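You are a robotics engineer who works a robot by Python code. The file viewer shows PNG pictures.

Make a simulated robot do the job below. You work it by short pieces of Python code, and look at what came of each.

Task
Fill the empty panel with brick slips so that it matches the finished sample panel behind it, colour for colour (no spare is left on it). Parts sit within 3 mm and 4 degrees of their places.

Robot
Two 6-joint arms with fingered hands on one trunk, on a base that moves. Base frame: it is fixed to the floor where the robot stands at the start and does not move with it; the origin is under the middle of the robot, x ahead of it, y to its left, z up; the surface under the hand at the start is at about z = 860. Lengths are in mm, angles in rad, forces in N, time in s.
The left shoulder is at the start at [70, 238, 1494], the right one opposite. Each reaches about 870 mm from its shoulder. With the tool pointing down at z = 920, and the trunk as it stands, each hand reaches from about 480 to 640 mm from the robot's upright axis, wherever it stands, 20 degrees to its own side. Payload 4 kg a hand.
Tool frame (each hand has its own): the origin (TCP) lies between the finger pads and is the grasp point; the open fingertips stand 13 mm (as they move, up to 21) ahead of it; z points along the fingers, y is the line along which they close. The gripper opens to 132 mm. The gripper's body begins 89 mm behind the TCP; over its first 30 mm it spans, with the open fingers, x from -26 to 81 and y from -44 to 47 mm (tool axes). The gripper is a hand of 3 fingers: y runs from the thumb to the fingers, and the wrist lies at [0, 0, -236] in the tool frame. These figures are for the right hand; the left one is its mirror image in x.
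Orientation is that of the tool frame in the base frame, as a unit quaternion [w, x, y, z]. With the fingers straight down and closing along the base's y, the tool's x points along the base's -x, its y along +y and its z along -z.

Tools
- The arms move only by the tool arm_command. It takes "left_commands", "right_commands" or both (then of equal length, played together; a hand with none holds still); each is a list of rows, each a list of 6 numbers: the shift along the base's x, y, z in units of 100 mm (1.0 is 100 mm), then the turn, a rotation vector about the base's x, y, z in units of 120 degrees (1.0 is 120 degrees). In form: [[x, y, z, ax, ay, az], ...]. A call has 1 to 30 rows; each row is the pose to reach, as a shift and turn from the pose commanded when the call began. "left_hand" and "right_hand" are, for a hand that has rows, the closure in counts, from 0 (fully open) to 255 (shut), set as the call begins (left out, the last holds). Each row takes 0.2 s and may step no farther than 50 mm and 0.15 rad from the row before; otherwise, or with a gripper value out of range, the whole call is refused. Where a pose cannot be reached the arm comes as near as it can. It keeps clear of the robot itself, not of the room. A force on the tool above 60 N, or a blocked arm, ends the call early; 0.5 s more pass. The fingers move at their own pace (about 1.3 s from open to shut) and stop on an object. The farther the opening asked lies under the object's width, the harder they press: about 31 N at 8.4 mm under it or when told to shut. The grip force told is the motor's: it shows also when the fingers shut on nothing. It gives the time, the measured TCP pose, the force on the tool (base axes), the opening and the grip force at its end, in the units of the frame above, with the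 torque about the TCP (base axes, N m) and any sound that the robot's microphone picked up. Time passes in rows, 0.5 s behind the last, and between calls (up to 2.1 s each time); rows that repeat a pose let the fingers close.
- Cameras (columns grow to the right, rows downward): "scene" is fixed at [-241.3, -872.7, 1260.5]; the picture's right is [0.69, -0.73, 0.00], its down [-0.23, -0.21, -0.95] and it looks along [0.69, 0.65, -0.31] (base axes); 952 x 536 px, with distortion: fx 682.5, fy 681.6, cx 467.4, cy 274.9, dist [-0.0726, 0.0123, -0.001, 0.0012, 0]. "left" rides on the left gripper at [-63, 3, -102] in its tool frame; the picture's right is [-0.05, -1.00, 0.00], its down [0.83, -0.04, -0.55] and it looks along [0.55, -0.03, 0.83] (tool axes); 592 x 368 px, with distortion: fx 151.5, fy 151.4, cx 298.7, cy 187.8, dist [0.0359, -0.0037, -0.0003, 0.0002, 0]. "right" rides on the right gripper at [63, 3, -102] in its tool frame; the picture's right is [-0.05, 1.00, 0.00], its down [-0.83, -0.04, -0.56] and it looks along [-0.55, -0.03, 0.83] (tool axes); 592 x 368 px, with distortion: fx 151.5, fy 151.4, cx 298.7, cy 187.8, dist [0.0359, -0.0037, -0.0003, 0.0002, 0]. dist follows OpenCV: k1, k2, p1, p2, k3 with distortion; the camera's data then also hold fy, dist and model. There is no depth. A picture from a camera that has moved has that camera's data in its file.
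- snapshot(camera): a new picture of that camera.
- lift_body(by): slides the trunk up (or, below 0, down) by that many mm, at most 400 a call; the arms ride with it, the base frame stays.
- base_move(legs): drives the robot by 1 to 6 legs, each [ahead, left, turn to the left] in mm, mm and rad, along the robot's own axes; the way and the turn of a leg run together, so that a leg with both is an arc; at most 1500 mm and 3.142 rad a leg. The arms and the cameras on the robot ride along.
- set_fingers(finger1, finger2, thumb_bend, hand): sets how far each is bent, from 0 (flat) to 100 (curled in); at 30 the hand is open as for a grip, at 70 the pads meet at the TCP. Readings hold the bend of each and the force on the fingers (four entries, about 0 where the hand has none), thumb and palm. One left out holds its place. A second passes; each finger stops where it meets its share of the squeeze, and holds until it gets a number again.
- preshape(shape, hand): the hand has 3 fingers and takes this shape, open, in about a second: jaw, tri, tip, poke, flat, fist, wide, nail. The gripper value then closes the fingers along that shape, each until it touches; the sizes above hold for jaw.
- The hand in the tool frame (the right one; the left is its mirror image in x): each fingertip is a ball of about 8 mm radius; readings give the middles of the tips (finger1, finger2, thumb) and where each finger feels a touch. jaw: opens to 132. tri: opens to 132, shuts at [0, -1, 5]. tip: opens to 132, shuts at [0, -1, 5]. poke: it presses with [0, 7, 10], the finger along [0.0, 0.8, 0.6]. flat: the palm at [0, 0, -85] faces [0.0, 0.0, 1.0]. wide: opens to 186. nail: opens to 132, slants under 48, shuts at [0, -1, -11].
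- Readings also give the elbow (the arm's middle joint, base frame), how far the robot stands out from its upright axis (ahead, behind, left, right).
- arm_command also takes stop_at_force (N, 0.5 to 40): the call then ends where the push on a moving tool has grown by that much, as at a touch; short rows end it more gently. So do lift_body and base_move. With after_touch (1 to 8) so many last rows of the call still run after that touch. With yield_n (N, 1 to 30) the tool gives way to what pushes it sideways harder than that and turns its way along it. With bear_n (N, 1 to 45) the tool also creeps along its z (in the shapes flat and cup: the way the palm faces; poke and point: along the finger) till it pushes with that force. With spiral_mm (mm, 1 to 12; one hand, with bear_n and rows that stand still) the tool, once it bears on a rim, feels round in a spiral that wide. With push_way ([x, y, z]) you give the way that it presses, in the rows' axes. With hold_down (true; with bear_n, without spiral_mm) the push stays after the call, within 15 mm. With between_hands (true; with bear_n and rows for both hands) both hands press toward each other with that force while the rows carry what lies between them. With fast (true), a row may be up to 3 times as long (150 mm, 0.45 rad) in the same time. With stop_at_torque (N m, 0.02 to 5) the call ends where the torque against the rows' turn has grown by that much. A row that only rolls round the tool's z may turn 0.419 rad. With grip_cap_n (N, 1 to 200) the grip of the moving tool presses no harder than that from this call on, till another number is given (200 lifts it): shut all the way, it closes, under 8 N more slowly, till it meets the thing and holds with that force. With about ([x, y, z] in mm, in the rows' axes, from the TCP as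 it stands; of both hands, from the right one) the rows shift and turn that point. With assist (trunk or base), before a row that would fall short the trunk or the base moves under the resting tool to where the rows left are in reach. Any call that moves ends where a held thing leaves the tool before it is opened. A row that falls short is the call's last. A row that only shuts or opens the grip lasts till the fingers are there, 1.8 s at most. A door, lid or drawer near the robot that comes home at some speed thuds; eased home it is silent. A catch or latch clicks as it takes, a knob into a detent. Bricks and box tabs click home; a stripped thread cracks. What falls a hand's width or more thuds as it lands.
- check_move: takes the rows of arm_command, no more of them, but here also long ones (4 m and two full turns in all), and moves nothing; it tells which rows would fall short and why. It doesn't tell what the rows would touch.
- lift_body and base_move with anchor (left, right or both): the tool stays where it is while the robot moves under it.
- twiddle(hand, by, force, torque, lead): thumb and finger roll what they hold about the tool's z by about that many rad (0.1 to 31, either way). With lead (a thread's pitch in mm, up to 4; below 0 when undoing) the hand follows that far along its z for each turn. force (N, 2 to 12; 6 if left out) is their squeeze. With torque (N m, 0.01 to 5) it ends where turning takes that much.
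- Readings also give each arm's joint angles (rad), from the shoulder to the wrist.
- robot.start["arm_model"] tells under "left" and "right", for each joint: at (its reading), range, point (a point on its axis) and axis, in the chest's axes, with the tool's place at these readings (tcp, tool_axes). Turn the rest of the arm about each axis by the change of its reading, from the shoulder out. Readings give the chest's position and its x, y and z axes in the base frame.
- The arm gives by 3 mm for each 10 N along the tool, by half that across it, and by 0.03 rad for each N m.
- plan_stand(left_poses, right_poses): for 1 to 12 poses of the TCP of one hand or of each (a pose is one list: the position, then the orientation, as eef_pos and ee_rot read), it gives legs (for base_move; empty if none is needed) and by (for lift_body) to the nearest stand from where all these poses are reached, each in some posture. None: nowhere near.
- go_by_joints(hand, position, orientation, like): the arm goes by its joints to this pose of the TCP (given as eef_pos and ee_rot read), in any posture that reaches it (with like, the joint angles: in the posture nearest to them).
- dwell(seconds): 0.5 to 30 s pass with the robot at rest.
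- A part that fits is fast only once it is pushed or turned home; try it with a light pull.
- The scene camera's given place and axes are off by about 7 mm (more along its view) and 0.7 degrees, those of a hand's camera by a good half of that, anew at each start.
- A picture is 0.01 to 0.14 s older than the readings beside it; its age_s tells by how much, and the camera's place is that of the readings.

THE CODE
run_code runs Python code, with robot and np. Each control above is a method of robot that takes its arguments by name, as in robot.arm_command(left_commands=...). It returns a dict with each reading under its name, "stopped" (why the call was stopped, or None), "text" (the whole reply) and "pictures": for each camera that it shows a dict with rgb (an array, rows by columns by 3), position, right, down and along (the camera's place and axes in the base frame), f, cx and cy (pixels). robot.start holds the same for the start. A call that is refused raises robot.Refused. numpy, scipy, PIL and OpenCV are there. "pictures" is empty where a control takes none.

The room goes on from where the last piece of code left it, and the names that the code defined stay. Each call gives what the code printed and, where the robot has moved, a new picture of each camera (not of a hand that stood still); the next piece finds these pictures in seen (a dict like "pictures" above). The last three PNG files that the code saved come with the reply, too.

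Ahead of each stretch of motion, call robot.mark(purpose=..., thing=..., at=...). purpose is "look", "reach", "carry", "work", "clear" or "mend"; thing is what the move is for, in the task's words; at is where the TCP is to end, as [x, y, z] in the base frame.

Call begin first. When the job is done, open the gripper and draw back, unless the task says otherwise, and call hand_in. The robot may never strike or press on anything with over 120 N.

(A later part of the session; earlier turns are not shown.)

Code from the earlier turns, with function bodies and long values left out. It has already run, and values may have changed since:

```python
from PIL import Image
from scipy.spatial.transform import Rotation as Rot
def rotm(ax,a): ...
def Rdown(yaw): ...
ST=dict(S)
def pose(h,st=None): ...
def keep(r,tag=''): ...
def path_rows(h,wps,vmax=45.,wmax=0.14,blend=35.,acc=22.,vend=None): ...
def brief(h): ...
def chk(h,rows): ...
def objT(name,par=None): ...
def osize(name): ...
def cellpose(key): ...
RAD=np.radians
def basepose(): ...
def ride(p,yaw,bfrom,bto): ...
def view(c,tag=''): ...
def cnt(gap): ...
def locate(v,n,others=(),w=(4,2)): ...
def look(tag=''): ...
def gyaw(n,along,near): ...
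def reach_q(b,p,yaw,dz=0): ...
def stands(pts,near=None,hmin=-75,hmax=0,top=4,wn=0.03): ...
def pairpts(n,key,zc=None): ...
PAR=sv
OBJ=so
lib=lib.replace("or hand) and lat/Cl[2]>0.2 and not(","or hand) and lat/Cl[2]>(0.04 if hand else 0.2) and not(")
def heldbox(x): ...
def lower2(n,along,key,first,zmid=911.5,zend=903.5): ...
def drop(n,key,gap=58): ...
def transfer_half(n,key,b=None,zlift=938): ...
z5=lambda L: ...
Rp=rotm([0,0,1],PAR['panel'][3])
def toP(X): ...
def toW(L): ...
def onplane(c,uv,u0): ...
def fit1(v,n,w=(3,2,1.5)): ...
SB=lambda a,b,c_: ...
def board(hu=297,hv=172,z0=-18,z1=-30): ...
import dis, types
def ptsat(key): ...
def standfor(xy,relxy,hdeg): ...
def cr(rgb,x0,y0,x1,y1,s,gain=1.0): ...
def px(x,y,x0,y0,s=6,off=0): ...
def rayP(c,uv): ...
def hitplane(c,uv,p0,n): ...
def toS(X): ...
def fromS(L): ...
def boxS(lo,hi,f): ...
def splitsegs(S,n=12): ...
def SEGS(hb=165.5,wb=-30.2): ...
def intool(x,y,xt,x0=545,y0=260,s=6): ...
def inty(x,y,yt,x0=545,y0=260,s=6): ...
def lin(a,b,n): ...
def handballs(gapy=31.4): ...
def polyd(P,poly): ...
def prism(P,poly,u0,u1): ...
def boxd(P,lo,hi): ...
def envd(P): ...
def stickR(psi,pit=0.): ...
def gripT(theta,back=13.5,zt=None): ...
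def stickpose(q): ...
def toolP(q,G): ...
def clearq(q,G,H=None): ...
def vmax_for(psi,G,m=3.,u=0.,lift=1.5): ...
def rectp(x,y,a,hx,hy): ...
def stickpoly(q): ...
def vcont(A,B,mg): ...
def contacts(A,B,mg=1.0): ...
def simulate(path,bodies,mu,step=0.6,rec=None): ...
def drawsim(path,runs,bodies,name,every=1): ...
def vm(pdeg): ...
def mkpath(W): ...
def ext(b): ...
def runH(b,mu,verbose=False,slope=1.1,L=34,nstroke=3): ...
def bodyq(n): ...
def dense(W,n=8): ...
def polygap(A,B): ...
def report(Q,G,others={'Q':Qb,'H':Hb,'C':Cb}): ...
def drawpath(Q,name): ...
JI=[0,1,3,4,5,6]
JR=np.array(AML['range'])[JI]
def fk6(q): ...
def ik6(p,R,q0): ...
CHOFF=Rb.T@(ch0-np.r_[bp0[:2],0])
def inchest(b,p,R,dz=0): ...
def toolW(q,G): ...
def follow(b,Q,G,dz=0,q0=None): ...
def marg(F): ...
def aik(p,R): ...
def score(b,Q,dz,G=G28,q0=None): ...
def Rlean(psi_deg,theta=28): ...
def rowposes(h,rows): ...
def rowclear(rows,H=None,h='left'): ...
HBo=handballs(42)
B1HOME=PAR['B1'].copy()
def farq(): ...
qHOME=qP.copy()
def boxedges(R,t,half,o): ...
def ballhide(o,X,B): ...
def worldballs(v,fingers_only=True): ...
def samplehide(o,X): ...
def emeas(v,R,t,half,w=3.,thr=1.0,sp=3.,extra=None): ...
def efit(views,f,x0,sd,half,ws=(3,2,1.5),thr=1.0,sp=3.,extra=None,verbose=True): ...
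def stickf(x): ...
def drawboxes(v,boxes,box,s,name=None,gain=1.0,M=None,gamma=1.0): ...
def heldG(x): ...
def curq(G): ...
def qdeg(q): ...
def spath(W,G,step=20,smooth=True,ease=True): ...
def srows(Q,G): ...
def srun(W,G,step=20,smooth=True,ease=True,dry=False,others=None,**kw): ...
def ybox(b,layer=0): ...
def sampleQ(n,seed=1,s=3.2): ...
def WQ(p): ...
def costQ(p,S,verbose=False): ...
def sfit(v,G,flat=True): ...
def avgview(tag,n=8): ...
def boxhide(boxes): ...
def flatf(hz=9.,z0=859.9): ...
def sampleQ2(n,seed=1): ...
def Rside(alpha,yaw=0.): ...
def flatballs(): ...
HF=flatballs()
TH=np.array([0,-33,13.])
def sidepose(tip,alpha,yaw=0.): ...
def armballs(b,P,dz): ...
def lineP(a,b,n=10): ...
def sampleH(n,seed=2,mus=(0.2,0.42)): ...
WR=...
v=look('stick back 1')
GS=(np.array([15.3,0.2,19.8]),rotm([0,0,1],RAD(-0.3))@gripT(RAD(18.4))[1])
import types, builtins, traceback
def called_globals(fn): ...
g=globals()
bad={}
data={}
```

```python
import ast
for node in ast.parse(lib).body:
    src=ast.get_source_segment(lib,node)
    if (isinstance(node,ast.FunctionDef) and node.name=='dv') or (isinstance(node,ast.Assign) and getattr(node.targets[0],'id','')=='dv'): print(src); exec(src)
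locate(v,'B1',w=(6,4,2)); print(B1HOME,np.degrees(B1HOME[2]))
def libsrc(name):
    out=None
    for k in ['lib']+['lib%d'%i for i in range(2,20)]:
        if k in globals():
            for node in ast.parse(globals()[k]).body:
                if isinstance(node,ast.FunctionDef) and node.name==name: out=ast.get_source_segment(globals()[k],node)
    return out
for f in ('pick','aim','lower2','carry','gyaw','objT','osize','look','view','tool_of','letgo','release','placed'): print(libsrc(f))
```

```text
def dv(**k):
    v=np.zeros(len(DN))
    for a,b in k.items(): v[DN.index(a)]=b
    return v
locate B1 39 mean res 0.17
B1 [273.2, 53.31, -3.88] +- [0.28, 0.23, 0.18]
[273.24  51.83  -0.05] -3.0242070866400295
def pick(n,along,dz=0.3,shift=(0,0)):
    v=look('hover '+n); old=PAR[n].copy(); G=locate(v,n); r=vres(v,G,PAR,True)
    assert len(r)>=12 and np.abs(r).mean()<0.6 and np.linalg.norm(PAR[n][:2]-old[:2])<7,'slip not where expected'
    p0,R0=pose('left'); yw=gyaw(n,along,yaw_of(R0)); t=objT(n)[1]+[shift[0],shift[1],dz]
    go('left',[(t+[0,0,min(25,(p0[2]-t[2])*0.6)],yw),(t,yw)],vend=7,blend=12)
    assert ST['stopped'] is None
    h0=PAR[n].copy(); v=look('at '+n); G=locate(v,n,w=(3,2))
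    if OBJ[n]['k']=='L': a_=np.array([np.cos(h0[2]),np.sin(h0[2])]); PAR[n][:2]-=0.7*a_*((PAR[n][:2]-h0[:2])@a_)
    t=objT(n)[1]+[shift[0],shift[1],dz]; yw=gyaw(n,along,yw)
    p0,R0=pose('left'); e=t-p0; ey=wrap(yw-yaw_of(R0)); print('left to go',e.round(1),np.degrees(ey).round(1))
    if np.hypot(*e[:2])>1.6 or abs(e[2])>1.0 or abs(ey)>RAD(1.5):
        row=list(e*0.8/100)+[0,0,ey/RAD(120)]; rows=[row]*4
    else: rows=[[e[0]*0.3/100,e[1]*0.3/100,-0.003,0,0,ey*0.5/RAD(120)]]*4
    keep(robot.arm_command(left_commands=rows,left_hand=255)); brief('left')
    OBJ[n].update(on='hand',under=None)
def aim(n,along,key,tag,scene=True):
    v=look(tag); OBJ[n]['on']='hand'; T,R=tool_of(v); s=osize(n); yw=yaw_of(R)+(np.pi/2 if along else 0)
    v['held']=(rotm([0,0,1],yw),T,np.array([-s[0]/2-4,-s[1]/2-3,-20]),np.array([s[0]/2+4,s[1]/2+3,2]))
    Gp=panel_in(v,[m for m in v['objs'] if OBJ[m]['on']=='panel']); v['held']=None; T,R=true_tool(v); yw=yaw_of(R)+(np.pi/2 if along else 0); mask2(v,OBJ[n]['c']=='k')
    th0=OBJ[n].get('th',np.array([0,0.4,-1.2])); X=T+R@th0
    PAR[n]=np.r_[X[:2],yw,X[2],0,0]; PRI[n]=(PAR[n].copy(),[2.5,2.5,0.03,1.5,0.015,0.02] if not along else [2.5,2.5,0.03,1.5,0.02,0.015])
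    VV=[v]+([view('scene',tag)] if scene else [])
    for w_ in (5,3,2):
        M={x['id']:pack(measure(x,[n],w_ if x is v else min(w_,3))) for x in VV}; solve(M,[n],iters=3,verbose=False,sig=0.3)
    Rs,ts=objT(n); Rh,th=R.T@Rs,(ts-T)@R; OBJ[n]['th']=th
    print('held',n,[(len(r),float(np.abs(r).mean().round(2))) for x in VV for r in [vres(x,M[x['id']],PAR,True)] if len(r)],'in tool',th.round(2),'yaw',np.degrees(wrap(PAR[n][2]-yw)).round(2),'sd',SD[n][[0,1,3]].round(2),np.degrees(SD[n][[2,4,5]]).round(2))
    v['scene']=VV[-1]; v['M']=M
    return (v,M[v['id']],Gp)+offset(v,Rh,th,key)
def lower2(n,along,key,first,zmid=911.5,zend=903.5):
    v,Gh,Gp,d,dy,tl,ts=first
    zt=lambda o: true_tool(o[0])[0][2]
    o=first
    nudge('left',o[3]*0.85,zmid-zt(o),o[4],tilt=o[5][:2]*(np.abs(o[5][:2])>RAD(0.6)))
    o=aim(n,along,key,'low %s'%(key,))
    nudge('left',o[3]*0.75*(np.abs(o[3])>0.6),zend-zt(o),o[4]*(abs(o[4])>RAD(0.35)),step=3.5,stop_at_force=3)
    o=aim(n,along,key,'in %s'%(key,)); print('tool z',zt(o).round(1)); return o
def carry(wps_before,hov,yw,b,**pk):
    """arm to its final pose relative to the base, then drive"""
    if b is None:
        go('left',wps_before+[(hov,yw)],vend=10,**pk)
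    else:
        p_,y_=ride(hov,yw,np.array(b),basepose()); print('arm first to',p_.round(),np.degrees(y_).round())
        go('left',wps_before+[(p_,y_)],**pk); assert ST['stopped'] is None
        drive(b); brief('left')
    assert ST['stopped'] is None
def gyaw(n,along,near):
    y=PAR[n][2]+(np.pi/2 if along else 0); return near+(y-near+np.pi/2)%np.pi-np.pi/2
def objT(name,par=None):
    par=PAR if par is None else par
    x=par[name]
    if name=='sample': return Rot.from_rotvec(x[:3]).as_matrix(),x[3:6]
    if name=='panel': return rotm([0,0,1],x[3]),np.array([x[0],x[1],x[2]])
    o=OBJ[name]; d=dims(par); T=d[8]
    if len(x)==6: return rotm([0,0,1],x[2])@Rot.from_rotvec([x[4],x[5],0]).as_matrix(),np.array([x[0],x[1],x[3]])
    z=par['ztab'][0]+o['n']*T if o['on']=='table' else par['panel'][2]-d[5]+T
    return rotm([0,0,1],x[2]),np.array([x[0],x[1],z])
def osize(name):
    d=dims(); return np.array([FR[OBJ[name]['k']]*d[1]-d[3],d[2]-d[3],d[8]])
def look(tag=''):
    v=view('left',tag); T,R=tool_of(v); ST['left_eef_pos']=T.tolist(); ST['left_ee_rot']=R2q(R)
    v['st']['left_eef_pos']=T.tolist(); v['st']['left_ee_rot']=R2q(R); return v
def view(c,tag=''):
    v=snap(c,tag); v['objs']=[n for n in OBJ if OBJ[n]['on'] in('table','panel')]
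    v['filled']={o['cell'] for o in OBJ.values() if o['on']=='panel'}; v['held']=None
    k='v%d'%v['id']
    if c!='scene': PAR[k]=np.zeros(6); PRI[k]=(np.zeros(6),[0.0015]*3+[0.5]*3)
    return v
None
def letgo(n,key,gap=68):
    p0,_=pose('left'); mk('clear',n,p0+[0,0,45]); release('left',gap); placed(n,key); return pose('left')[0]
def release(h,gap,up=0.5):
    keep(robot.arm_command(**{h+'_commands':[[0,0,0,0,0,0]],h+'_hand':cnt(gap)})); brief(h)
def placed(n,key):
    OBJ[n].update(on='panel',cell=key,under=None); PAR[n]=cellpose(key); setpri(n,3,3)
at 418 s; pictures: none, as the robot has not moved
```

```python
bS=np.array([-22,-52,RAD(-46)]); DZ=-380
qn=np.array(ST['left_joint angles'])[JI]; print(qn)
def chestW(b,p,R,dz=0):
    Rb=rotm([0,0,1],b[2]); return Rb@(p+CHOFF+np.array([0,0,dz]))+np.r_[b[0],b[1],0],Rb@R
q=np.array([0.95,0.57,0.73,1.58,-1.35,-1.31])
for t,al in [((-122,482,905),12),((-215,488,890),12),((-300,488,887),12),((-380,465,887),14),((-330,480,935),14),((-380,420,950),18),((-390,330,960),24),((-390,270,965),30)]:
    p,R=sidepose(t,al); q,e,P=ik6(*inchest(bS,toW(p),Rp@R,DZ),q); A,W=armballs(bS,P,DZ); D=envd(toP(A[:,:3]))
    print(t,q.round(2),round(e,1),'elbow',W[2].round(),'wrist',W[4].round(),{k:round(float((D[k]-A[:,3]).min())) for k in ('sample','wall')})
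qM=q.copy()
for f in np.linspace(0,1,9):
    qq=qn+(qM-qn)*f; x_,R_x,P,_=fk6(qq); pw,Rw=chestW(basepose(),x_,R_x); A,W=armballs(basepose(),P,0); X=toP(pw+HBo[:,:3]@Rw.T); D=envd(X)
    print(round(f,2),pw.round(),Rw[:,2].round(2),'wrist',W[4].round(),'elbow',W[2].round(),round((D['sample']-HBo[:,3]).min()),round((X[:,2]-HBo[:,3]).min()))
```

```text
[-1.02  1.07  1.26  1.74 -0.78  1.75]
(-122, 482, 905) [ 0.88  0.62  0.75  1.7  -1.33 -1.36] 0.0 elbow [482.  33. 969.] wrist [782. -67. 989.] {'sample': 65, 'wall': 59}
(-215, 488, 890) [ 0.79  0.78  0.71  1.86 -1.43 -1.45] 0.0 elbow [484.  86. 973.] wrist [795.  25. 974.] {'sample': 137, 'wall': 54}
(-300, 488, 887) [ 0.76  0.91  0.6   1.97 -1.56 -1.55] 0.1 elbow [486. 123. 989.] wrist [802. 110. 971.] {'sample': 189, 'wall': 55}
(-380, 465, 887) [ 0.52  1.08  0.69  2.19 -1.59 -1.57] 0.0 elbow [469. 184. 996.] wrist [785. 189. 979.] {'sample': 256, 'wall': 77}
(-330, 480, 935) [ 0.68  1.02  0.77  2.06 -1.56 -1.41] 0.0 elbow [ 481.  159. 1002.] wrist [ 796.  138. 1027.] {'sample': 224, 'wall': 62}
(-380, 420, 950) [-0.09  1.51  1.12  2.83 -1.31 -1.59] 44.5 elbow [ 447.  261. 1116.] wrist [ 748.  180. 1057.] {'sample': 276, 'wall': 112}
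(-390, 330, 960) [ 0.01  1.5   1.5   2.46 -1.03 -1.21] 122.9 elbow [ 451.  250. 1157.] wrist [ 704.   71. 1091.] {'sample': 179, 'wall': 141}
(-390, 270, 965) [ 0.19  1.53  1.68  2.23 -1.15 -0.87] 143.5 elbow [ 443.  251. 1190.] wrist [ 671.   32. 1171.] {'sample': 150, 'wall': 169}
0.0 [358.  47. 882.] [-0.3   0.02 -0.95] wrist [ 430.   43. 1107.] elbow [ 282.   64. 1386.] 177 865
0.12 [412. -58. 898.] [-0.27 -0.13 -0.95] wrist [ 476.  -27. 1123.] elbow [ 306.   45. 1381.] 74 873
0.25 [ 459. -157.  936.] [-0.24 -0.27 -0.93] wrist [ 517.  -93. 1156.] elbow [ 328.   25. 1382.] 41 908
0.38 [ 497. -245.  992.] [-0.23 -0.39 -0.89] wrist [ 550. -152. 1203.] elbow [ 349.    7. 1389.] 16 962
0.5 [ 523. -320. 1063.] [-0.22 -0.5  -0.84] wrist [ 574. -202. 1261.] elbow [ 366.   -8. 1402.] 17 1037
0.62 [ 538. -380. 1143.] [-0.22 -0.59 -0.78] wrist [ 589. -242. 1328.] elbow [ 380.  -21. 1419.] 38 1128
0.75 [ 540. -425. 1229.] [-0.22 -0.65 -0.72] wrist [ 593. -270. 1399.] elbow [ 391.  -29. 1439.] 85 1201
0.88 [ 532. -453. 1315.] [-0.23 -0.71 -0.67] wrist [ 588. -286. 1473.] elbow [ 397.  -34. 1461.] 161 1277
1.0 [ 514. -467. 1398.] [-0.25 -0.74 -0.62] wrist [ 573. -291. 1544.] elbow [ 398.  -34. 1484.] 210 1355
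at 418 s; pictures: none, as the robot has not moved
```

```python
import inspect
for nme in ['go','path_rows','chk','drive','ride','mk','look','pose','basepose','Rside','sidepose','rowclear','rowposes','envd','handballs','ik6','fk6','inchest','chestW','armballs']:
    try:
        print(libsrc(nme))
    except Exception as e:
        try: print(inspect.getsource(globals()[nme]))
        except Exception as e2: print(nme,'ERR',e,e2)
```

```text
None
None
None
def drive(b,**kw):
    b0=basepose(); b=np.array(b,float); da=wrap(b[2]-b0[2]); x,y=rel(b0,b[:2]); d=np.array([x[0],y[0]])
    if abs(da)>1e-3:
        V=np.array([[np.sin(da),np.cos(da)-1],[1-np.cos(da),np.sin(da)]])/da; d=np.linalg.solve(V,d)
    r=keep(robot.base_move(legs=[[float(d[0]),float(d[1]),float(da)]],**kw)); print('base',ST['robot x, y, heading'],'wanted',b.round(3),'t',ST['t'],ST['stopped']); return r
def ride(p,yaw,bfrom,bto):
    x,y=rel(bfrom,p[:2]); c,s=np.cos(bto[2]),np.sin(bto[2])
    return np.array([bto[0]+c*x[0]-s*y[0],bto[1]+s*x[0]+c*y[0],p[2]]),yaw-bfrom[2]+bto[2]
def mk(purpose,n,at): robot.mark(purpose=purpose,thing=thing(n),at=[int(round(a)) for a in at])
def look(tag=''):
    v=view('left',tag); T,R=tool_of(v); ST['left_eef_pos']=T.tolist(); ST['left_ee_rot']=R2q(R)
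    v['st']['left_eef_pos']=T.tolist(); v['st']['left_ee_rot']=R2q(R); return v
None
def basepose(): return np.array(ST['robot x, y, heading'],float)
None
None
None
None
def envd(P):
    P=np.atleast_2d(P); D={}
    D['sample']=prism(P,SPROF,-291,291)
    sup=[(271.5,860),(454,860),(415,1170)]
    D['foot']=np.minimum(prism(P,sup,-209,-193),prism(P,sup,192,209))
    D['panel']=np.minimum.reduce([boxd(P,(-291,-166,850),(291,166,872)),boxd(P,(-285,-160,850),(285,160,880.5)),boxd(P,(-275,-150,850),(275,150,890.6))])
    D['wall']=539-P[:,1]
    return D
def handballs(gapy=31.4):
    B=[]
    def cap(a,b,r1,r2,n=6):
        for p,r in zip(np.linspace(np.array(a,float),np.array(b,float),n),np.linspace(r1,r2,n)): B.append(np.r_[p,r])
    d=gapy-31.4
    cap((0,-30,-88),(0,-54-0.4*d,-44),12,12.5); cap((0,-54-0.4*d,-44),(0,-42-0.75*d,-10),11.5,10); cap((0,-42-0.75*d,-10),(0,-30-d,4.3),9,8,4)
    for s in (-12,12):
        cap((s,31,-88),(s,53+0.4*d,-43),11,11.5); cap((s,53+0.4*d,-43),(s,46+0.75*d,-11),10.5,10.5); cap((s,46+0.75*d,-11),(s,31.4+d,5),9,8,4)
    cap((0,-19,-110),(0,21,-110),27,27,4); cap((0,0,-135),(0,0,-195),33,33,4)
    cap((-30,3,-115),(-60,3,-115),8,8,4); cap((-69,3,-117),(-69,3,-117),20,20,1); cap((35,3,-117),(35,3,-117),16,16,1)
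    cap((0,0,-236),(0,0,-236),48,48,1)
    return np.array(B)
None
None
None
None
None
at 418 s; pictures: none, as the robot has not moved
```

```python
for nme in ['transfer_half','pick','carry','aim','lower2','lower','drop','locate','gyaw','seat','aimpic','stands','standfor','reach_q','pairpts','ptsat','view','nudge','cellpose','objT']:
    s=libsrc(nme); print(s if s else '# no src '+nme)
```

```text
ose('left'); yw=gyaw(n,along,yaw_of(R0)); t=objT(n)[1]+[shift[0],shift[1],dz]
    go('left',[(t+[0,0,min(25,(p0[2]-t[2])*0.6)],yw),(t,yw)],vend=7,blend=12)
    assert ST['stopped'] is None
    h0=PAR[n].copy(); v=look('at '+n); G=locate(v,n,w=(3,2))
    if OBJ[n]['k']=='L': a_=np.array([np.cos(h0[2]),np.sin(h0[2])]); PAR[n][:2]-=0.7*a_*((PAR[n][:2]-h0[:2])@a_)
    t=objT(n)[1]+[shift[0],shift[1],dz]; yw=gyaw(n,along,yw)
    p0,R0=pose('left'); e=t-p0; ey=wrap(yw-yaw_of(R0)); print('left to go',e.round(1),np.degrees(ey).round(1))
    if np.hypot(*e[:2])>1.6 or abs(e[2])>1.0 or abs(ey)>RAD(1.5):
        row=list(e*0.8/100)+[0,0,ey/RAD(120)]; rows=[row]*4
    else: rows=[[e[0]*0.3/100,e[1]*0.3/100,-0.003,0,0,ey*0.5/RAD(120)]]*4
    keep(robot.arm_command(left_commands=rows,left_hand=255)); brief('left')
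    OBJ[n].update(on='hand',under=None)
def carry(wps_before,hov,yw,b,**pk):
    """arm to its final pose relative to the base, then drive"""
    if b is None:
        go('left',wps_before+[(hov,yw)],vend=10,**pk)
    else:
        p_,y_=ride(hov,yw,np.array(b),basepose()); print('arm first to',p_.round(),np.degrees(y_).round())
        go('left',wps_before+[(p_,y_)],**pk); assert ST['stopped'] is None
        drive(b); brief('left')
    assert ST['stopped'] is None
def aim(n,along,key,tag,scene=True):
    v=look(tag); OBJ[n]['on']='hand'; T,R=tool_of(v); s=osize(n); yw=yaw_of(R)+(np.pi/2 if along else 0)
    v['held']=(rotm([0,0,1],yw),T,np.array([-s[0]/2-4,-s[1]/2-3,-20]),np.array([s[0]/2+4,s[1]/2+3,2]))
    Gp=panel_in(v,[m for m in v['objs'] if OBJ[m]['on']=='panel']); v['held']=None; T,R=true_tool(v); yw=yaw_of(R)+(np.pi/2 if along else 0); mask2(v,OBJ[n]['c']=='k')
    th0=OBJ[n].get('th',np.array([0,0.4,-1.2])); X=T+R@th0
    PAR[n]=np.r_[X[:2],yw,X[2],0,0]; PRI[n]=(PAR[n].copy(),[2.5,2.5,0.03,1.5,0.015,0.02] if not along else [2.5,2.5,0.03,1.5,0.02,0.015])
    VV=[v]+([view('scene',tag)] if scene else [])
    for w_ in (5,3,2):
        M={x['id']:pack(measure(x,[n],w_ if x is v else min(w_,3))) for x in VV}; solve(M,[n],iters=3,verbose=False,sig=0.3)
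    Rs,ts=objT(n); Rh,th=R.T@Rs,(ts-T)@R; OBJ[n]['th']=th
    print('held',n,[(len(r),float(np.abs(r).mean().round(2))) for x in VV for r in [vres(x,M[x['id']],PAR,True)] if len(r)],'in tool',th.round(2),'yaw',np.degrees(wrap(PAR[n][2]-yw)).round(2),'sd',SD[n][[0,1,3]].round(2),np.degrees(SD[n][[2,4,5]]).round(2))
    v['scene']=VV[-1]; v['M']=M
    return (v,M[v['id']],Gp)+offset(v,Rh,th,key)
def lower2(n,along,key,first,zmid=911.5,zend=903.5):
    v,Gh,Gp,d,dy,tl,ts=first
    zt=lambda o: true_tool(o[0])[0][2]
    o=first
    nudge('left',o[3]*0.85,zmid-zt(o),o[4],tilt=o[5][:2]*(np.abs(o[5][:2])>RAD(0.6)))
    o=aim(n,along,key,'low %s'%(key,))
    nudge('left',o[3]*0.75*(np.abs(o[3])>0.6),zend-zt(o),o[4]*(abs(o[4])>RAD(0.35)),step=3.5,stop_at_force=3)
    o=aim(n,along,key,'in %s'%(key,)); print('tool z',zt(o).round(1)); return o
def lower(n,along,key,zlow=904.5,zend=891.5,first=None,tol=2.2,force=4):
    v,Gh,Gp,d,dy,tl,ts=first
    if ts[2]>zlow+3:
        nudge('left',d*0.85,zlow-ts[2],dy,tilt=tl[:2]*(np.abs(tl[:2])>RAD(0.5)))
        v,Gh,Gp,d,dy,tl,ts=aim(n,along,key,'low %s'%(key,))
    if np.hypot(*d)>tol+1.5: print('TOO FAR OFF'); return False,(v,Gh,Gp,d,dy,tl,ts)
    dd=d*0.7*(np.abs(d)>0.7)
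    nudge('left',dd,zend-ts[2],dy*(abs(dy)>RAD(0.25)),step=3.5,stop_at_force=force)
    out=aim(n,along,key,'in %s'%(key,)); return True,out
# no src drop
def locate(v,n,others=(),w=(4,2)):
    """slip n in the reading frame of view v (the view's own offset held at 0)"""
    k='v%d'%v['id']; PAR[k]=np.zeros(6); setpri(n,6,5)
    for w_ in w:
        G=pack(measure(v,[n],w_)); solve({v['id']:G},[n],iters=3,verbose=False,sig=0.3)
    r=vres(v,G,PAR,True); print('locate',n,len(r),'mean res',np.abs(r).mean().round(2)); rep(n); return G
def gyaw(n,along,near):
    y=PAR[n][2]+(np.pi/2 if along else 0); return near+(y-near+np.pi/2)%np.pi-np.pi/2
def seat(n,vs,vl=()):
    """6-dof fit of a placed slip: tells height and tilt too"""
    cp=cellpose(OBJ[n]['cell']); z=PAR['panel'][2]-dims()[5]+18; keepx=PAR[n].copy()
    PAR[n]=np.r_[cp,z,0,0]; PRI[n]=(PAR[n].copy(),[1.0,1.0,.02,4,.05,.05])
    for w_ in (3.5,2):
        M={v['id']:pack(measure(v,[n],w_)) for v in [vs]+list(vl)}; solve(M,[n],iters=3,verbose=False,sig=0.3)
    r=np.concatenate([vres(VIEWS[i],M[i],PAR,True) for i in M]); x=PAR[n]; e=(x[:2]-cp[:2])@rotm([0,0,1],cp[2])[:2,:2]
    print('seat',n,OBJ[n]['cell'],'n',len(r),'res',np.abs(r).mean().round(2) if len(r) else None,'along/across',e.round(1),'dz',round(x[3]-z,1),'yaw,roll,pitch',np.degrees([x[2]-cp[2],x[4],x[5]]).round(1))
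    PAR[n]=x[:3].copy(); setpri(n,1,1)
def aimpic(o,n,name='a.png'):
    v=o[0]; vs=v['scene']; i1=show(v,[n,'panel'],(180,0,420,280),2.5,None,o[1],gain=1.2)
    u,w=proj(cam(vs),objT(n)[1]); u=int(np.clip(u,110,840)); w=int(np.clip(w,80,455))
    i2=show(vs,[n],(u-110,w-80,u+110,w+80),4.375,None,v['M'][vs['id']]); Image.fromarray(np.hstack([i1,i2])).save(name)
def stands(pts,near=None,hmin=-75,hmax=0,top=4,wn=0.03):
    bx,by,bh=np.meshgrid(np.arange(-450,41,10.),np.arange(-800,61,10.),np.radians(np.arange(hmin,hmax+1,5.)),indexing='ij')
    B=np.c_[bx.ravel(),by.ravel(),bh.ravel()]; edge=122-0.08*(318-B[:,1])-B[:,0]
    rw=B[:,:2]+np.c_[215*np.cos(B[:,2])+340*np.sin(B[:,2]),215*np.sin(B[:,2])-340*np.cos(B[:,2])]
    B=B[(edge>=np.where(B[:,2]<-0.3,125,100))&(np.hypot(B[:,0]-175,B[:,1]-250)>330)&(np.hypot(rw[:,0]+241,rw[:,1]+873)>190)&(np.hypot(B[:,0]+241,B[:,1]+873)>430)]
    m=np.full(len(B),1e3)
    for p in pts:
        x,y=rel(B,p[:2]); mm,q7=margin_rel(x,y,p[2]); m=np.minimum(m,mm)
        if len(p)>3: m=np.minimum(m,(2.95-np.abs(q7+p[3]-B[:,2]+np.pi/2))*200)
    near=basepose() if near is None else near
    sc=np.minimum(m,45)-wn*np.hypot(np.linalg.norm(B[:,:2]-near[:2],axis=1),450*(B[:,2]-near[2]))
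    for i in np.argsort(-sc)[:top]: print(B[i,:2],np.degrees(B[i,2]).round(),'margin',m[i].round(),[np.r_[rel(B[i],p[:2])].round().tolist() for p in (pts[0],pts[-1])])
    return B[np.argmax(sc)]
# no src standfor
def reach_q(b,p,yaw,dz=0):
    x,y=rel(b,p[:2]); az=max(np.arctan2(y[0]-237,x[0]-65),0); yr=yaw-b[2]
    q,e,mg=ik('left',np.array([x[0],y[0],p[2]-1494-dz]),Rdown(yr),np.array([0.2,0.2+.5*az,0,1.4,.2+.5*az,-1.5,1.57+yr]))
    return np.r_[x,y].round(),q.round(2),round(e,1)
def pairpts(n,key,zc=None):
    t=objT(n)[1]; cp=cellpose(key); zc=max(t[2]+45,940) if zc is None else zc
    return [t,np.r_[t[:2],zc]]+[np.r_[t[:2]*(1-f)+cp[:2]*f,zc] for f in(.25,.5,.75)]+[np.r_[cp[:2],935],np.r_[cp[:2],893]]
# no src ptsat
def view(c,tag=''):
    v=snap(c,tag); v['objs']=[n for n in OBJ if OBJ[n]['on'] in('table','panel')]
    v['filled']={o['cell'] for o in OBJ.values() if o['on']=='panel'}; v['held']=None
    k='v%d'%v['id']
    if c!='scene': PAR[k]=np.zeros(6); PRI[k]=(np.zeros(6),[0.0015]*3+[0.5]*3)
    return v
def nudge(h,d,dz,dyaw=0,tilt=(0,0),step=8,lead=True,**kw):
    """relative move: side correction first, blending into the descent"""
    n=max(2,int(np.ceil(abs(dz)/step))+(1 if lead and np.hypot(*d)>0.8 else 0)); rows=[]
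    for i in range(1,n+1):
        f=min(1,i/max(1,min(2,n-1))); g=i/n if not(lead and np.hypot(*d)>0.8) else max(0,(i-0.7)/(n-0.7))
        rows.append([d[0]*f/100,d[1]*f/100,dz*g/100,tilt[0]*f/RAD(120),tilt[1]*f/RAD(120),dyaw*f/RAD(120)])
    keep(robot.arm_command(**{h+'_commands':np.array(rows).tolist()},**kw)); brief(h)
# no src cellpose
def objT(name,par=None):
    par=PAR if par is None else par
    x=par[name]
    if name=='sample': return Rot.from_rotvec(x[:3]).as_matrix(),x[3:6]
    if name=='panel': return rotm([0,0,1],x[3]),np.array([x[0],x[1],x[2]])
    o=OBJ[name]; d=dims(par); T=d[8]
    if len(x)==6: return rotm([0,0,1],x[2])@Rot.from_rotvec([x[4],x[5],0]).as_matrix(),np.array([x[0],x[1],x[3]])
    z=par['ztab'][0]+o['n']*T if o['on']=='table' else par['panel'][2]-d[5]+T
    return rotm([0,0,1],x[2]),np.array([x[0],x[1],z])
at 418 s; pictures: none, as the robot has not moved
```

```python
import dis
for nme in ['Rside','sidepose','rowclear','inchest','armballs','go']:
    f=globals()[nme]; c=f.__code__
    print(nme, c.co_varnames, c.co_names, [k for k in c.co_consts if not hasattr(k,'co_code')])
print(Rside(RAD(12)).round(3)); print(sidepose([-122,482,905],RAD(12)))
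print(TH, HF.round(0), JI, JR)
```

```text
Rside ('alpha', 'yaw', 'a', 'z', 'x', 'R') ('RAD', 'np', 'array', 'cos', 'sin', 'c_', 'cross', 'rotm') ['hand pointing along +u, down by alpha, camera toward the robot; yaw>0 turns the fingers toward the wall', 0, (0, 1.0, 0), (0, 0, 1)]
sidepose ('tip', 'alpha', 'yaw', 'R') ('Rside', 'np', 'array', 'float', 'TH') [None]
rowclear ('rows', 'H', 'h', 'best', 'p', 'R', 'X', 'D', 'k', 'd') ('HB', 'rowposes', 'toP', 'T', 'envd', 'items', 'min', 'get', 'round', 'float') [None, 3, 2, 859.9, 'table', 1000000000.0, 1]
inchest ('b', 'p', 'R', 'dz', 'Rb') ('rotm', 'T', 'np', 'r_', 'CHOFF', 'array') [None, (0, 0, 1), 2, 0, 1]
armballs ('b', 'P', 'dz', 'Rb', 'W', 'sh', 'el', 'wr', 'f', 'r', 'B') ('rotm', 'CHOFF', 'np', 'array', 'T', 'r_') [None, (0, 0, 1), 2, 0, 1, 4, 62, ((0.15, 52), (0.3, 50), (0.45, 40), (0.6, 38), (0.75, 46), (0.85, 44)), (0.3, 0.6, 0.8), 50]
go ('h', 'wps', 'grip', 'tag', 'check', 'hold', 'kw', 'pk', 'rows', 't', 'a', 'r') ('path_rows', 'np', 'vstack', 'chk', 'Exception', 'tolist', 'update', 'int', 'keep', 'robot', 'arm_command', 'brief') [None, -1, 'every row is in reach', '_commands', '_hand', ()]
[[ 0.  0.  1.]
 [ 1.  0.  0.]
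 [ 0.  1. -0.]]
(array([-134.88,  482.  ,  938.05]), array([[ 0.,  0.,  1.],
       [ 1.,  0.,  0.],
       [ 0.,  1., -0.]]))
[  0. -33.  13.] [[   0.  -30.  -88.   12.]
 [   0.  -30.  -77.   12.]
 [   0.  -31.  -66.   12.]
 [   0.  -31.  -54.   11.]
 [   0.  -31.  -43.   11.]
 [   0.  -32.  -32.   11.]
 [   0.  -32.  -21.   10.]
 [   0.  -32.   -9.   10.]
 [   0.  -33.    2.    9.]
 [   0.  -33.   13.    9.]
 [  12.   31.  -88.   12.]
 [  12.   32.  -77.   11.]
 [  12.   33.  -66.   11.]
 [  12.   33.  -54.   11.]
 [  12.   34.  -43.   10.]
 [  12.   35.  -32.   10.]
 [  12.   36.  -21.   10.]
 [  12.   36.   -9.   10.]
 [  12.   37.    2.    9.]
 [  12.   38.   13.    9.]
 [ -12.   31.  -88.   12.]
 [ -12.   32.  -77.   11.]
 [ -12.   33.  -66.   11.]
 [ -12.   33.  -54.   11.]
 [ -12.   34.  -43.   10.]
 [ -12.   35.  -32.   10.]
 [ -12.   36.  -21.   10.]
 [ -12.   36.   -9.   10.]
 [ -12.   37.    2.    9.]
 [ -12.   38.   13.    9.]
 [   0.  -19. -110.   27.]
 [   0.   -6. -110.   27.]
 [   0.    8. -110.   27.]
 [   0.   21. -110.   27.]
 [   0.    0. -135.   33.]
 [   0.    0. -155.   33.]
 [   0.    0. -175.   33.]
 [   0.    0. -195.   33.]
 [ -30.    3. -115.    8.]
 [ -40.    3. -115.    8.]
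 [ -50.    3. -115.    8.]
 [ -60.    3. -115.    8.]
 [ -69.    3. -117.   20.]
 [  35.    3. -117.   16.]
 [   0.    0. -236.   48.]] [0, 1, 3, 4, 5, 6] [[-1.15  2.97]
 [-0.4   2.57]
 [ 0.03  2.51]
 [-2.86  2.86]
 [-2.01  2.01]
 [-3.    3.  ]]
at 418 s; pictures: none, as the robot has not moved
```

```python
print({k:(o['k'],o['c'],o['on'],o.get('n'),o.get('cell')) for k,o in OBJ.items()})
for n,(u,v_,a) in {'Z1':(244.4,211.6,6.3),'Z2':(148.8,213.7,19.9)}.items():
    OBJ[n].update(n=1,under=None,on='table'); PAR[n]=np.r_[toW([u,v_,0])[:2],PAR['panel'][3]+RAD(a+90)]; print(n,PAR[n].round(3),osize(n))
for n in ('Y1','Y2'):
    PAR[n]=np.r_[toW([-108,477,0])[:2],PAR['panel'][3]+RAD(-3)]; print(n,OBJ[n],PAR[n].round(3))
vs=view('scene','now')
Image.fromarray(vs['rgb']).resize((1904,1072),Image.LANCZOS).save('a.png')
print(pose('left'),basepose())
```

```text
{'A1': ('L', 'r', 'panel', 1, (0, 2)), 'A2': ('L', 'r', 'panel', 2, (0, 0)), 'B1': ('L', 'k', 'table', 1, None), 'B2': ('L', 'k', 'panel', 2, (1, 2)), 'C1': ('Q', 'k', 'table', 1, None), 'D1': ('H', 'r', 'panel', 1, (1, 3)), 'D2': ('H', 'r', 'panel', 2, (1, 1)), 'D3': ('H', 'r', 'panel', 3, (2, 1)), 'E1': ('H', 'k', 'panel', 1, (4, 1)), 'E2': ('H', 'k', 'panel', 2, (3, 1)), 'E3': ('H', 'k', 'panel', 3, (3, 3)), 'F1': ('L', 'y', 'panel', 1, (2, 2)), 'F2': ('L', 'y', 'panel', 2, (2, 0)), 'F3': ('L', 'y', 'panel', 3, (3, 2)), 'G1': ('Q', 'r', 'panel', 1, (3, 4)), 'G2': ('Q', 'r', 'panel', 2, (3, 0)), 'H1': ('L', 'r', 'panel', 1, (4, 2)), 'H2': ('L', 'r', 'panel', 2, (4, 0)), 'Y1': ('H', 'y', 'table', 1, None), 'Y2': ('H', 'y', 'table', 2, None), 'Z1': ('Q', 'y', 'table', 1, None), 'Z2': ('Q', 'y', 'table', 2, None)}
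Z1 [ 464.84 -646.93    0.03] [44.02 50.02 18.  ]
Z2 [ 474.51 -551.8     0.27] [44.02 50.02 18.  ]
Y1 {'k': 'H', 'c': 'y', 'n': 1, 'on': 'table', 'under': None} [ 757.32 -316.66   -1.7 ]
Y2 {'k': 'H', 'c': 'y', 'n': 2, 'on': 'table', 'under': 'Y1'} [ 757.32 -316.66   -1.7 ]
(array([361.98,  47.53, 879.73]), array([[-0.95,  0.06, -0.31],
       [ 0.06,  1.  ,  0.02],
       [ 0.31,  0.  , -0.95]])) [-114.3  -269.4    -0.96]
at 418 s; pictures: a.png
```

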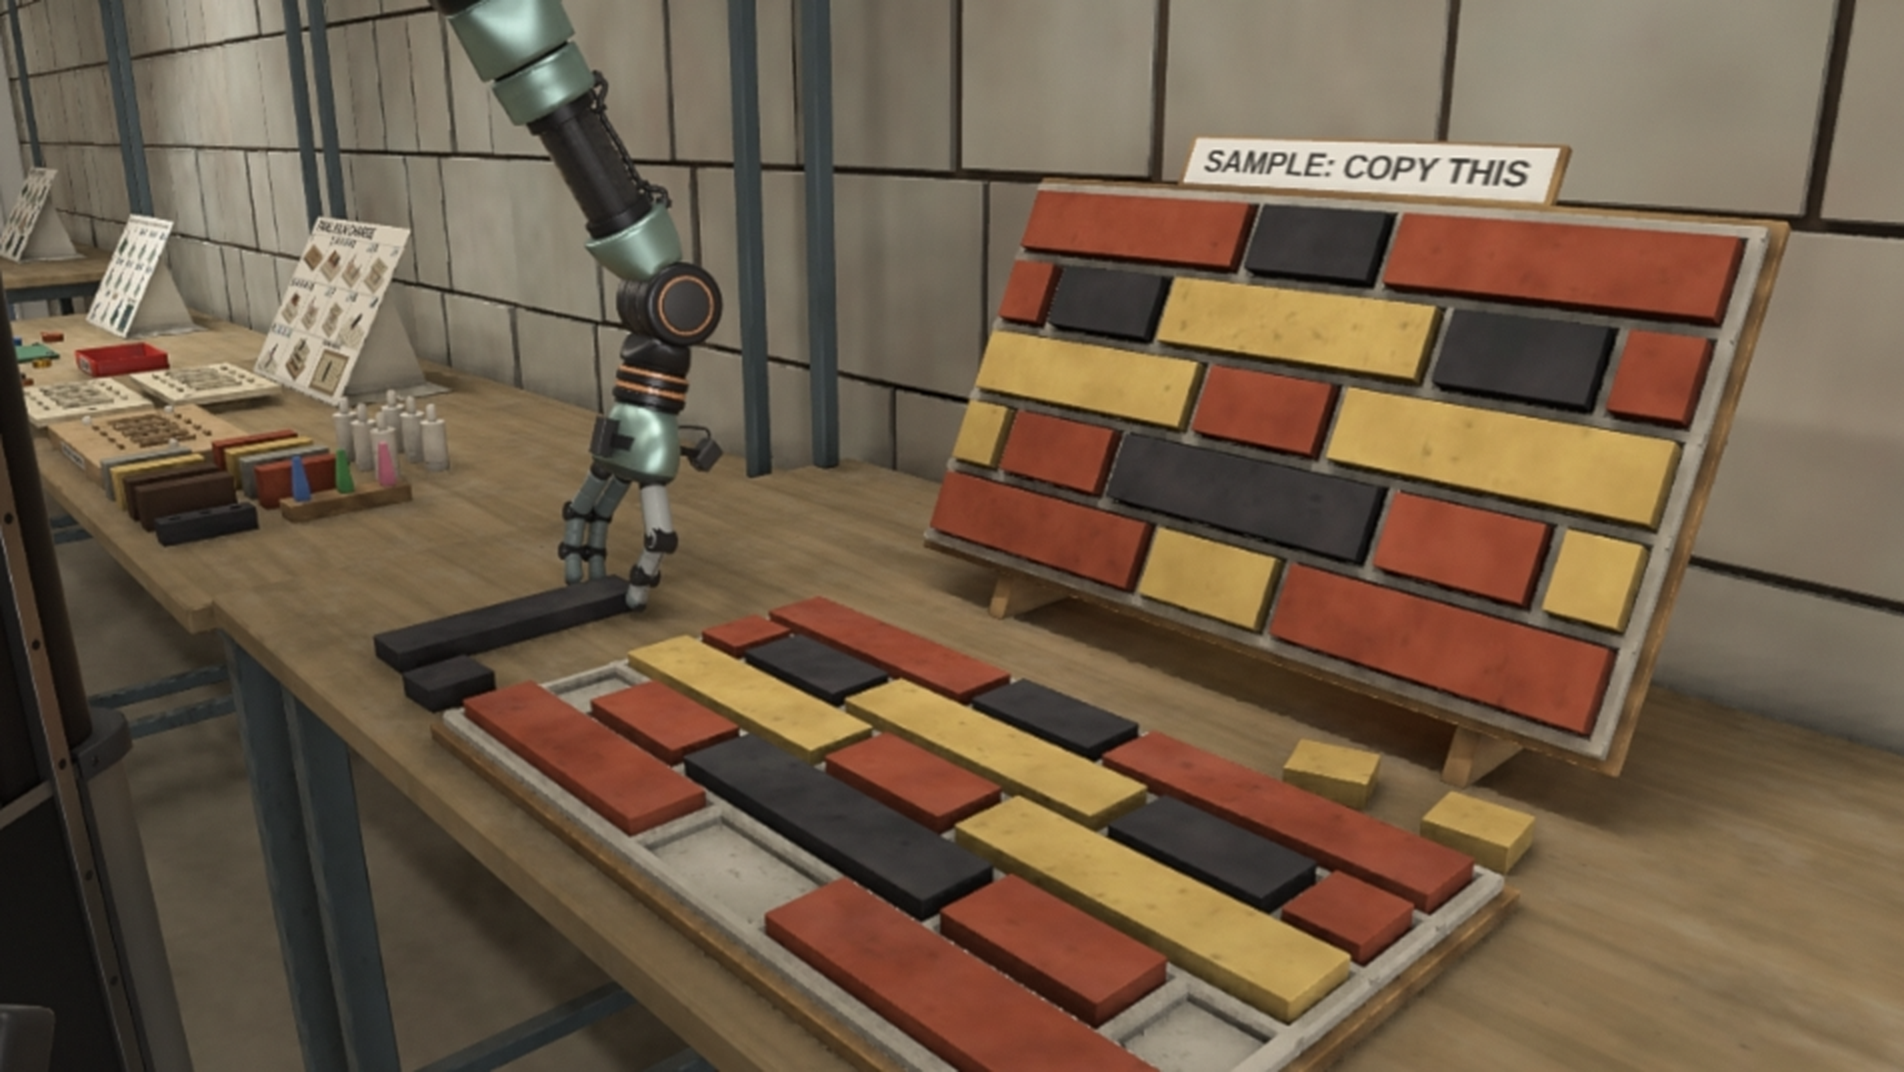

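```python
print(libsrc('transfer_half')); print(libsrc('pick')[:600])
c=drop.__code__; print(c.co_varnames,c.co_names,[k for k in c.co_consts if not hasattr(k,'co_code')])
c=transfer_half.__code__; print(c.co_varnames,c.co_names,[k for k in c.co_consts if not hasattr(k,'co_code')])
print(cellpose((1,4)),cellpose((1,0)),cellpose((0,1)))
for n,key in (('Z1',(1,4)),('Z2',(1,0)),('Z2',(1,4)),('Z1',(1,0))):
    print(n,key); stands(pairpts(n,key),top=5)
```

```text
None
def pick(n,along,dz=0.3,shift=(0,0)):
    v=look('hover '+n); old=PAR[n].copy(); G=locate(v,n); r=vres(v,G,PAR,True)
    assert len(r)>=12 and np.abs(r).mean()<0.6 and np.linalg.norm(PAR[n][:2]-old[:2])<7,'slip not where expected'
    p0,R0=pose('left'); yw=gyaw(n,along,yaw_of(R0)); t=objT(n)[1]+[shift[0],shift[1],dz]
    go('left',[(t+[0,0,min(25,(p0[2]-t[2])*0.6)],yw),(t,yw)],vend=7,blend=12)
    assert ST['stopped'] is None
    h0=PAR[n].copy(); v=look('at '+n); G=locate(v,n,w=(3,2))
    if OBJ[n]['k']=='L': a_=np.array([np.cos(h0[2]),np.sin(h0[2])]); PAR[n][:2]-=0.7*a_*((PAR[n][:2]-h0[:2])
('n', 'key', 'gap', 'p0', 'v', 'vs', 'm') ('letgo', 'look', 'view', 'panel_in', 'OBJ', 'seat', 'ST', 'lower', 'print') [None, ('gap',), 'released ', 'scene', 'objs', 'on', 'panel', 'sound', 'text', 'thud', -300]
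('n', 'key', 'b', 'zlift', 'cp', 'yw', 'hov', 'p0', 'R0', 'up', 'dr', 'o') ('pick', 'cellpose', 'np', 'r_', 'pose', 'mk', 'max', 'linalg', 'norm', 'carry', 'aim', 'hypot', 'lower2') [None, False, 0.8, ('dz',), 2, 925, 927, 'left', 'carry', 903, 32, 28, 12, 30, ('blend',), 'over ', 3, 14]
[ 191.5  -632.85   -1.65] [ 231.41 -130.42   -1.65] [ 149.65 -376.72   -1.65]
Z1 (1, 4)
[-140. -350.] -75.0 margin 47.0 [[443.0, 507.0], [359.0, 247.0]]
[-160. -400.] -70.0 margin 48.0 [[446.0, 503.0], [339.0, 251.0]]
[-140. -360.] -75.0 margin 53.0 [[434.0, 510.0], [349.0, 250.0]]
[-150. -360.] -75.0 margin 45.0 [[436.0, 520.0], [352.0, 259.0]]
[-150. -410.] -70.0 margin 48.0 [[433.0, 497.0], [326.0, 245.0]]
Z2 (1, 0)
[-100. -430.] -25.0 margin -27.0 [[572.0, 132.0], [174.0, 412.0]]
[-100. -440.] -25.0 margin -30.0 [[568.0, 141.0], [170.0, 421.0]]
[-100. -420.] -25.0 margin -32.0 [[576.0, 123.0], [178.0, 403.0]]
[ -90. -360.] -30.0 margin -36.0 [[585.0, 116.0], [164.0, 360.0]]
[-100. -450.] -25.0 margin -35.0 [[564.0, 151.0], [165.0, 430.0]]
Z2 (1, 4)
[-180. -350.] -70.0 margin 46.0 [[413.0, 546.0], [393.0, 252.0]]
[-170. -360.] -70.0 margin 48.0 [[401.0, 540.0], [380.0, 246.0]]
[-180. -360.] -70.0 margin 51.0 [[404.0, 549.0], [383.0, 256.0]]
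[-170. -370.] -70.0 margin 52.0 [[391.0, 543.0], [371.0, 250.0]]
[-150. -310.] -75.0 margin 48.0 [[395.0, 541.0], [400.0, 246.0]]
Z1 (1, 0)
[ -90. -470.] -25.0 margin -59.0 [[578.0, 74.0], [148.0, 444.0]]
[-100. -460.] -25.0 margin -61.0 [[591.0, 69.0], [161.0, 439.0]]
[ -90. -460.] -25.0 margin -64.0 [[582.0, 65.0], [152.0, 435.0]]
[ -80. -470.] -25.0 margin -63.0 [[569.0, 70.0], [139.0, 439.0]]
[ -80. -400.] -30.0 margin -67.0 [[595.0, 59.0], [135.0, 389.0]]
at 418 s; pictures: none, as the robot has not moved
```

```python
bQ=np.array([-140,-360,RAD(-75)])
for n in ('Z1','Z2'):
    t=objT(n)[1]; yw=gyaw(n,False,RAD(-170)); R=Rdown(yw)
    for gy in (31.4,40):
        H=handballs(gy); X=toP((t+[0,0,0.8])+H[:,:3]@R.T); D=envd(X)
        print(n,np.degrees(yw).round(1),gy,{k:round(float((d-H[:,3]).min()),1) for k,d in D.items()})
    print(reach_q(bQ,t,yw),reach_q(bQ,t+[0,0,55],yw))
cp=cellpose((1,4)); print(reach_q(bQ,np.r_[cp[:2],903],cp[2]))
p0,R0=pose('left'); b0=basepose()
pr,yr_=ride(np.array([385,-575,955.]),gyaw('Z1',False,RAD(-170)),bQ,b0); print(pr,np.degrees(yr_),toP(pr))
rows=path_rows('left',[(p0+[0,0,50],R0),(pr,yr_)],blend=20); print(len(rows),chk('left',rows),rowclear(rows))
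```

```text
Z1 -178.2 31.4 {'sample': 25.1, 'foot': 57.0, 'panel': 29.2, 'wall': 276.3}
Z1 -178.2 40 {'sample': 25.3, 'foot': 57.7, 'panel': 30.1, 'wall': 276.3}
(array([434., 510.]), array([ 0.24,  0.54,  0.  ,  0.92,  0.55, -1.26, -0.56]), np.float64(0.0)) (array([434., 510.]), array([ 0.16,  0.62,  0.  ,  1.18,  0.62, -1.41, -0.46]), np.float64(0.0))
Z2 -164.6 31.4 {'sample': 11.1, 'foot': 30.2, 'panel': 27.3, 'wall': 275.4}
Z2 -164.6 40 {'sample': 10.0, 'foot': 28.0, 'panel': 25.4, 'wall': 275.4}
(array([344., 544.]), array([-0.09,  0.71,  0.  ,  1.17,  0.78, -1.19, -0.27]), np.float64(0.2)) (array([344., 544.]), array([-0.19,  0.85,  0.  ,  1.39,  0.89, -1.27, -0.14]), np.float64(0.0))
(array([349., 250.]), array([-0.19,  0.04,  0.  ,  1.74,  0.04, -1.55,  1.24]), np.float64(0.0))
[ 452.59 -291.35  955.  ] -158.18878451191938 [-109.1   171.23  955.  ]
22 left hand would fall short: row 2, 3, 4, 5, 6, 7, 8, 9 (row 2: joint 1 at its end (1 is at the shoulder); short by 32.0 mm and 0.07 rad; another posture of the arm reaches the last pose; with assist the robot looks for a place from which the rows are in reach) {'sample': 64.9, 'foot': 105.4, 'panel': 32.7, 'wall': 319.1, 'table': 24.9}
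at 418 s; pictures: scene
```

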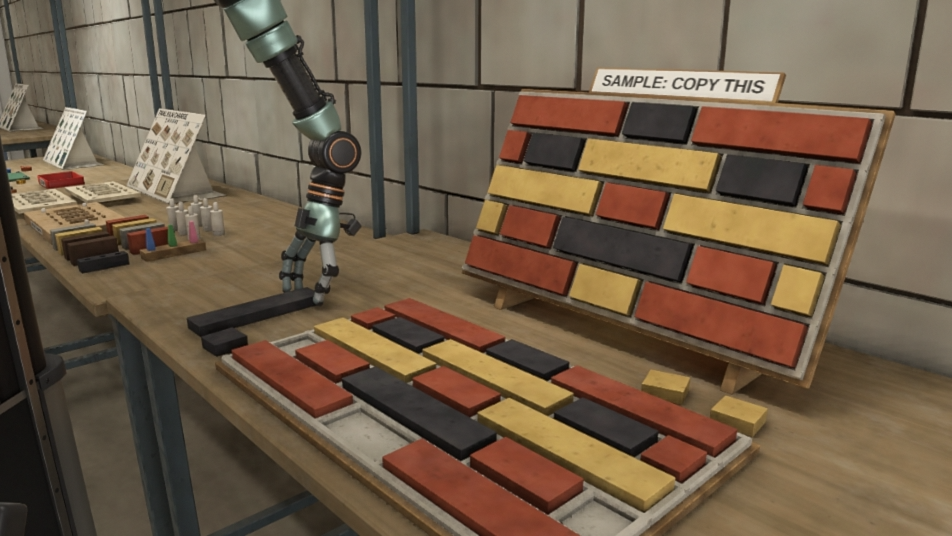

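```python
for w1,w2 in (([25,0,26],[60,-90,60]),([35,0,28],[70,-90,60]),([40,-3,32],[80,-100,65])):
    ax=Rot.from_matrix(Rdown(RAD(-8))@R0.T).as_rotvec()
    R1=Rot.from_rotvec(ax*0.25).as_matrix()@R0
    rows=path_rows('left',[(p0+w1,R1),(p0+w2,RAD(-45)),(pr,yr_)],blend=20); print(w1,len(rows),chk('left',rows),rowclear(rows))
    print(np.array([p for p,R in rowposes('left',rows)])[:6].round(1))
```

```text
[25, 0, 26] 22 left hand would fall short: row 2, 3, 4, 5, 6, 7, 8, 9, 10, 11, 12, 13 (row 2: joint 1 at its end (1 is at the shoulder); short by 21.0 mm and 0.105 rad; another posture of the arm reaches the last pose; with assist the robot looks for a place from which the rows are in reach) {'sample': 62.1, 'foot': 96.0, 'panel': 41.8, 'wall': 318.1, 'table': 19.2}
[[376.8  47.5 895.1]
 [391.9  34.8 910.5]
 [398.3  18.4 916.7]
 [404.7   1.9 923. ]
 [411.1 -14.5 929.2]
 [417.5 -31.  935.4]]
[35, 0, 28] 22 left hand would fall short: row 2, 3, 4, 5, 6, 7, 8, 9, 10, 11, 12, 13 (row 2: joint 1 at its end (1 is at the shoulder); short by 17.0 mm and 0.07 rad; another posture of the arm reaches the last pose; with assist the robot looks for a place from which the rows are in reach) {'sample': 60.0, 'foot': 92.8, 'panel': 41.7, 'wall': 315.8, 'table': 17.2}
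[[378.8  47.5 893.2]
 [400.9  37.5 911.3]
 [407.3  20.9 917.2]
 [413.8   4.3 923.1]
 [420.2 -12.3 929. ]
 [426.7 -28.8 934.9]]
[40, -3, 32] 22 left hand would fall short: row 2, 3, 4, 5, 6, 7, 8, 9, 10, 11, 12, 13 (row 2: joint 1 at its end (1 is at the shoulder); short by 20.0 mm and 0.052 rad; another posture of the arm reaches the last pose; with assist the robot looks for a place from which the rows are in reach) {'sample': 57.8, 'foot': 90.0, 'panel': 44.9, 'wall': 312.6, 'table': 17.3}
[[378.9  46.3 893.2]
 [405.5  36.1 914.6]
 [412.9  18.1 920.7]
 [420.3   0.1 926.8]
 [427.7 -17.9 933. ]
 [435.1 -35.9 939.1]]
at 418 s; pictures: scene
```

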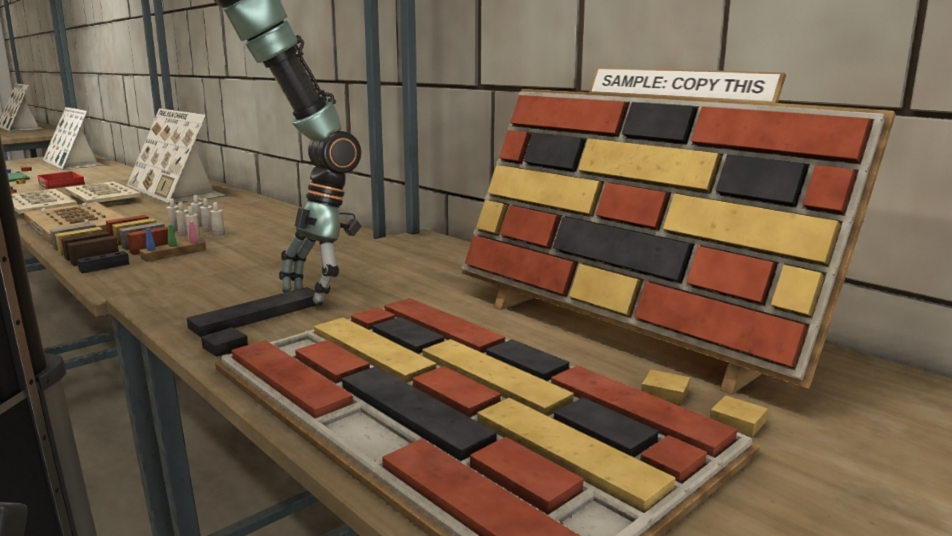

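```python
print([k for k in ST.keys()])
qnow=np.array(ST['left_joint_angles'] if 'left_joint_angles' in ST else [ST[k] for k in ST if 'joint' in k and 'left' in k][0]); print(qnow)
q6=qnow[JI] if len(qnow)==7 else qnow
def qpath(rows,b,dz,q0):
    out=[]; q=np.array(q0,float)
    for p,R in rowposes('left',rows):
        q,e,P=ik6(*inchest(b,p,R,dz),q); out.append(np.r_[q,e])
    return np.array(out)
for off in ([0,0,0],[0,0,20],[20,0,20],[40,0,20],[40,0,10],[50,-30,25],[50,-60,40],[60,-120,60]):
    q,e,P=ik6(*inchest(b0,p0+off,R0,-3),q6); print(off,q.round(2),round(e,1))
```

```text
['stopped', 'text', 't', 'left_eef_pos', 'left_ee_rot', 'left_force', 'left_torque', 'left_finger_gap', 'left_grasp_force', 'left_shape', 'left_bend', 'left_finger forces', 'left_fingertips', 'left_joint angles', 'left_elbow', 'right_eef_pos', 'right_ee_rot', 'right_force', 'right_torque', 'right_finger_gap', 'right_grasp_force', 'right_shape', 'right_bend', 'right_finger forces', 'right_fingertips', 'right_joint angles', 'right_elbow', 'trunk travel left (down, up)', 'robot x, y, heading', 'stands out', 'chest position', 'chest axes', 'pictures', 'arm_model', "right joints allow a turn about the tool's z of", 'taken', "left joints allow a turn about the tool's z of", 'left_mean force', 'left_touch', 'right_mean force', 'stopped in row 6 (left hand)', 'stopped in row 4 (left hand)', 'stopped in row 5 (left hand)', 'stopped in row 3 (left hand)']
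[-1.02  1.07  0.    1.26  1.74 -0.78  1.75]
[0, 0, 0] [-1.01  1.07  1.25  1.73 -0.8   1.75] 0.1
[0, 0, 20] [-1.15  1.19  1.33  1.89 -0.7   1.75] 2.3
[20, 0, 20] [-1.07  1.17  1.26  1.87 -0.78  1.72] 0.0
[40, 0, 20] [-0.98  1.15  1.18  1.84 -0.86  1.69] 0.2
[40, 0, 10] [-0.91  1.1   1.14  1.77 -0.9   1.69] 0.0
[50, -30, 25] [-0.95  1.18  1.24  1.79 -0.88  1.79] 0.0
[50, -60, 40] [-1.04  1.29  1.36  1.86 -0.81  1.89] 0.0
[60, -120, 60] [-1.03  1.4   1.48  1.84 -0.8   2.07] 0.1
at 418 s; pictures: none, as the robot has not moved
```

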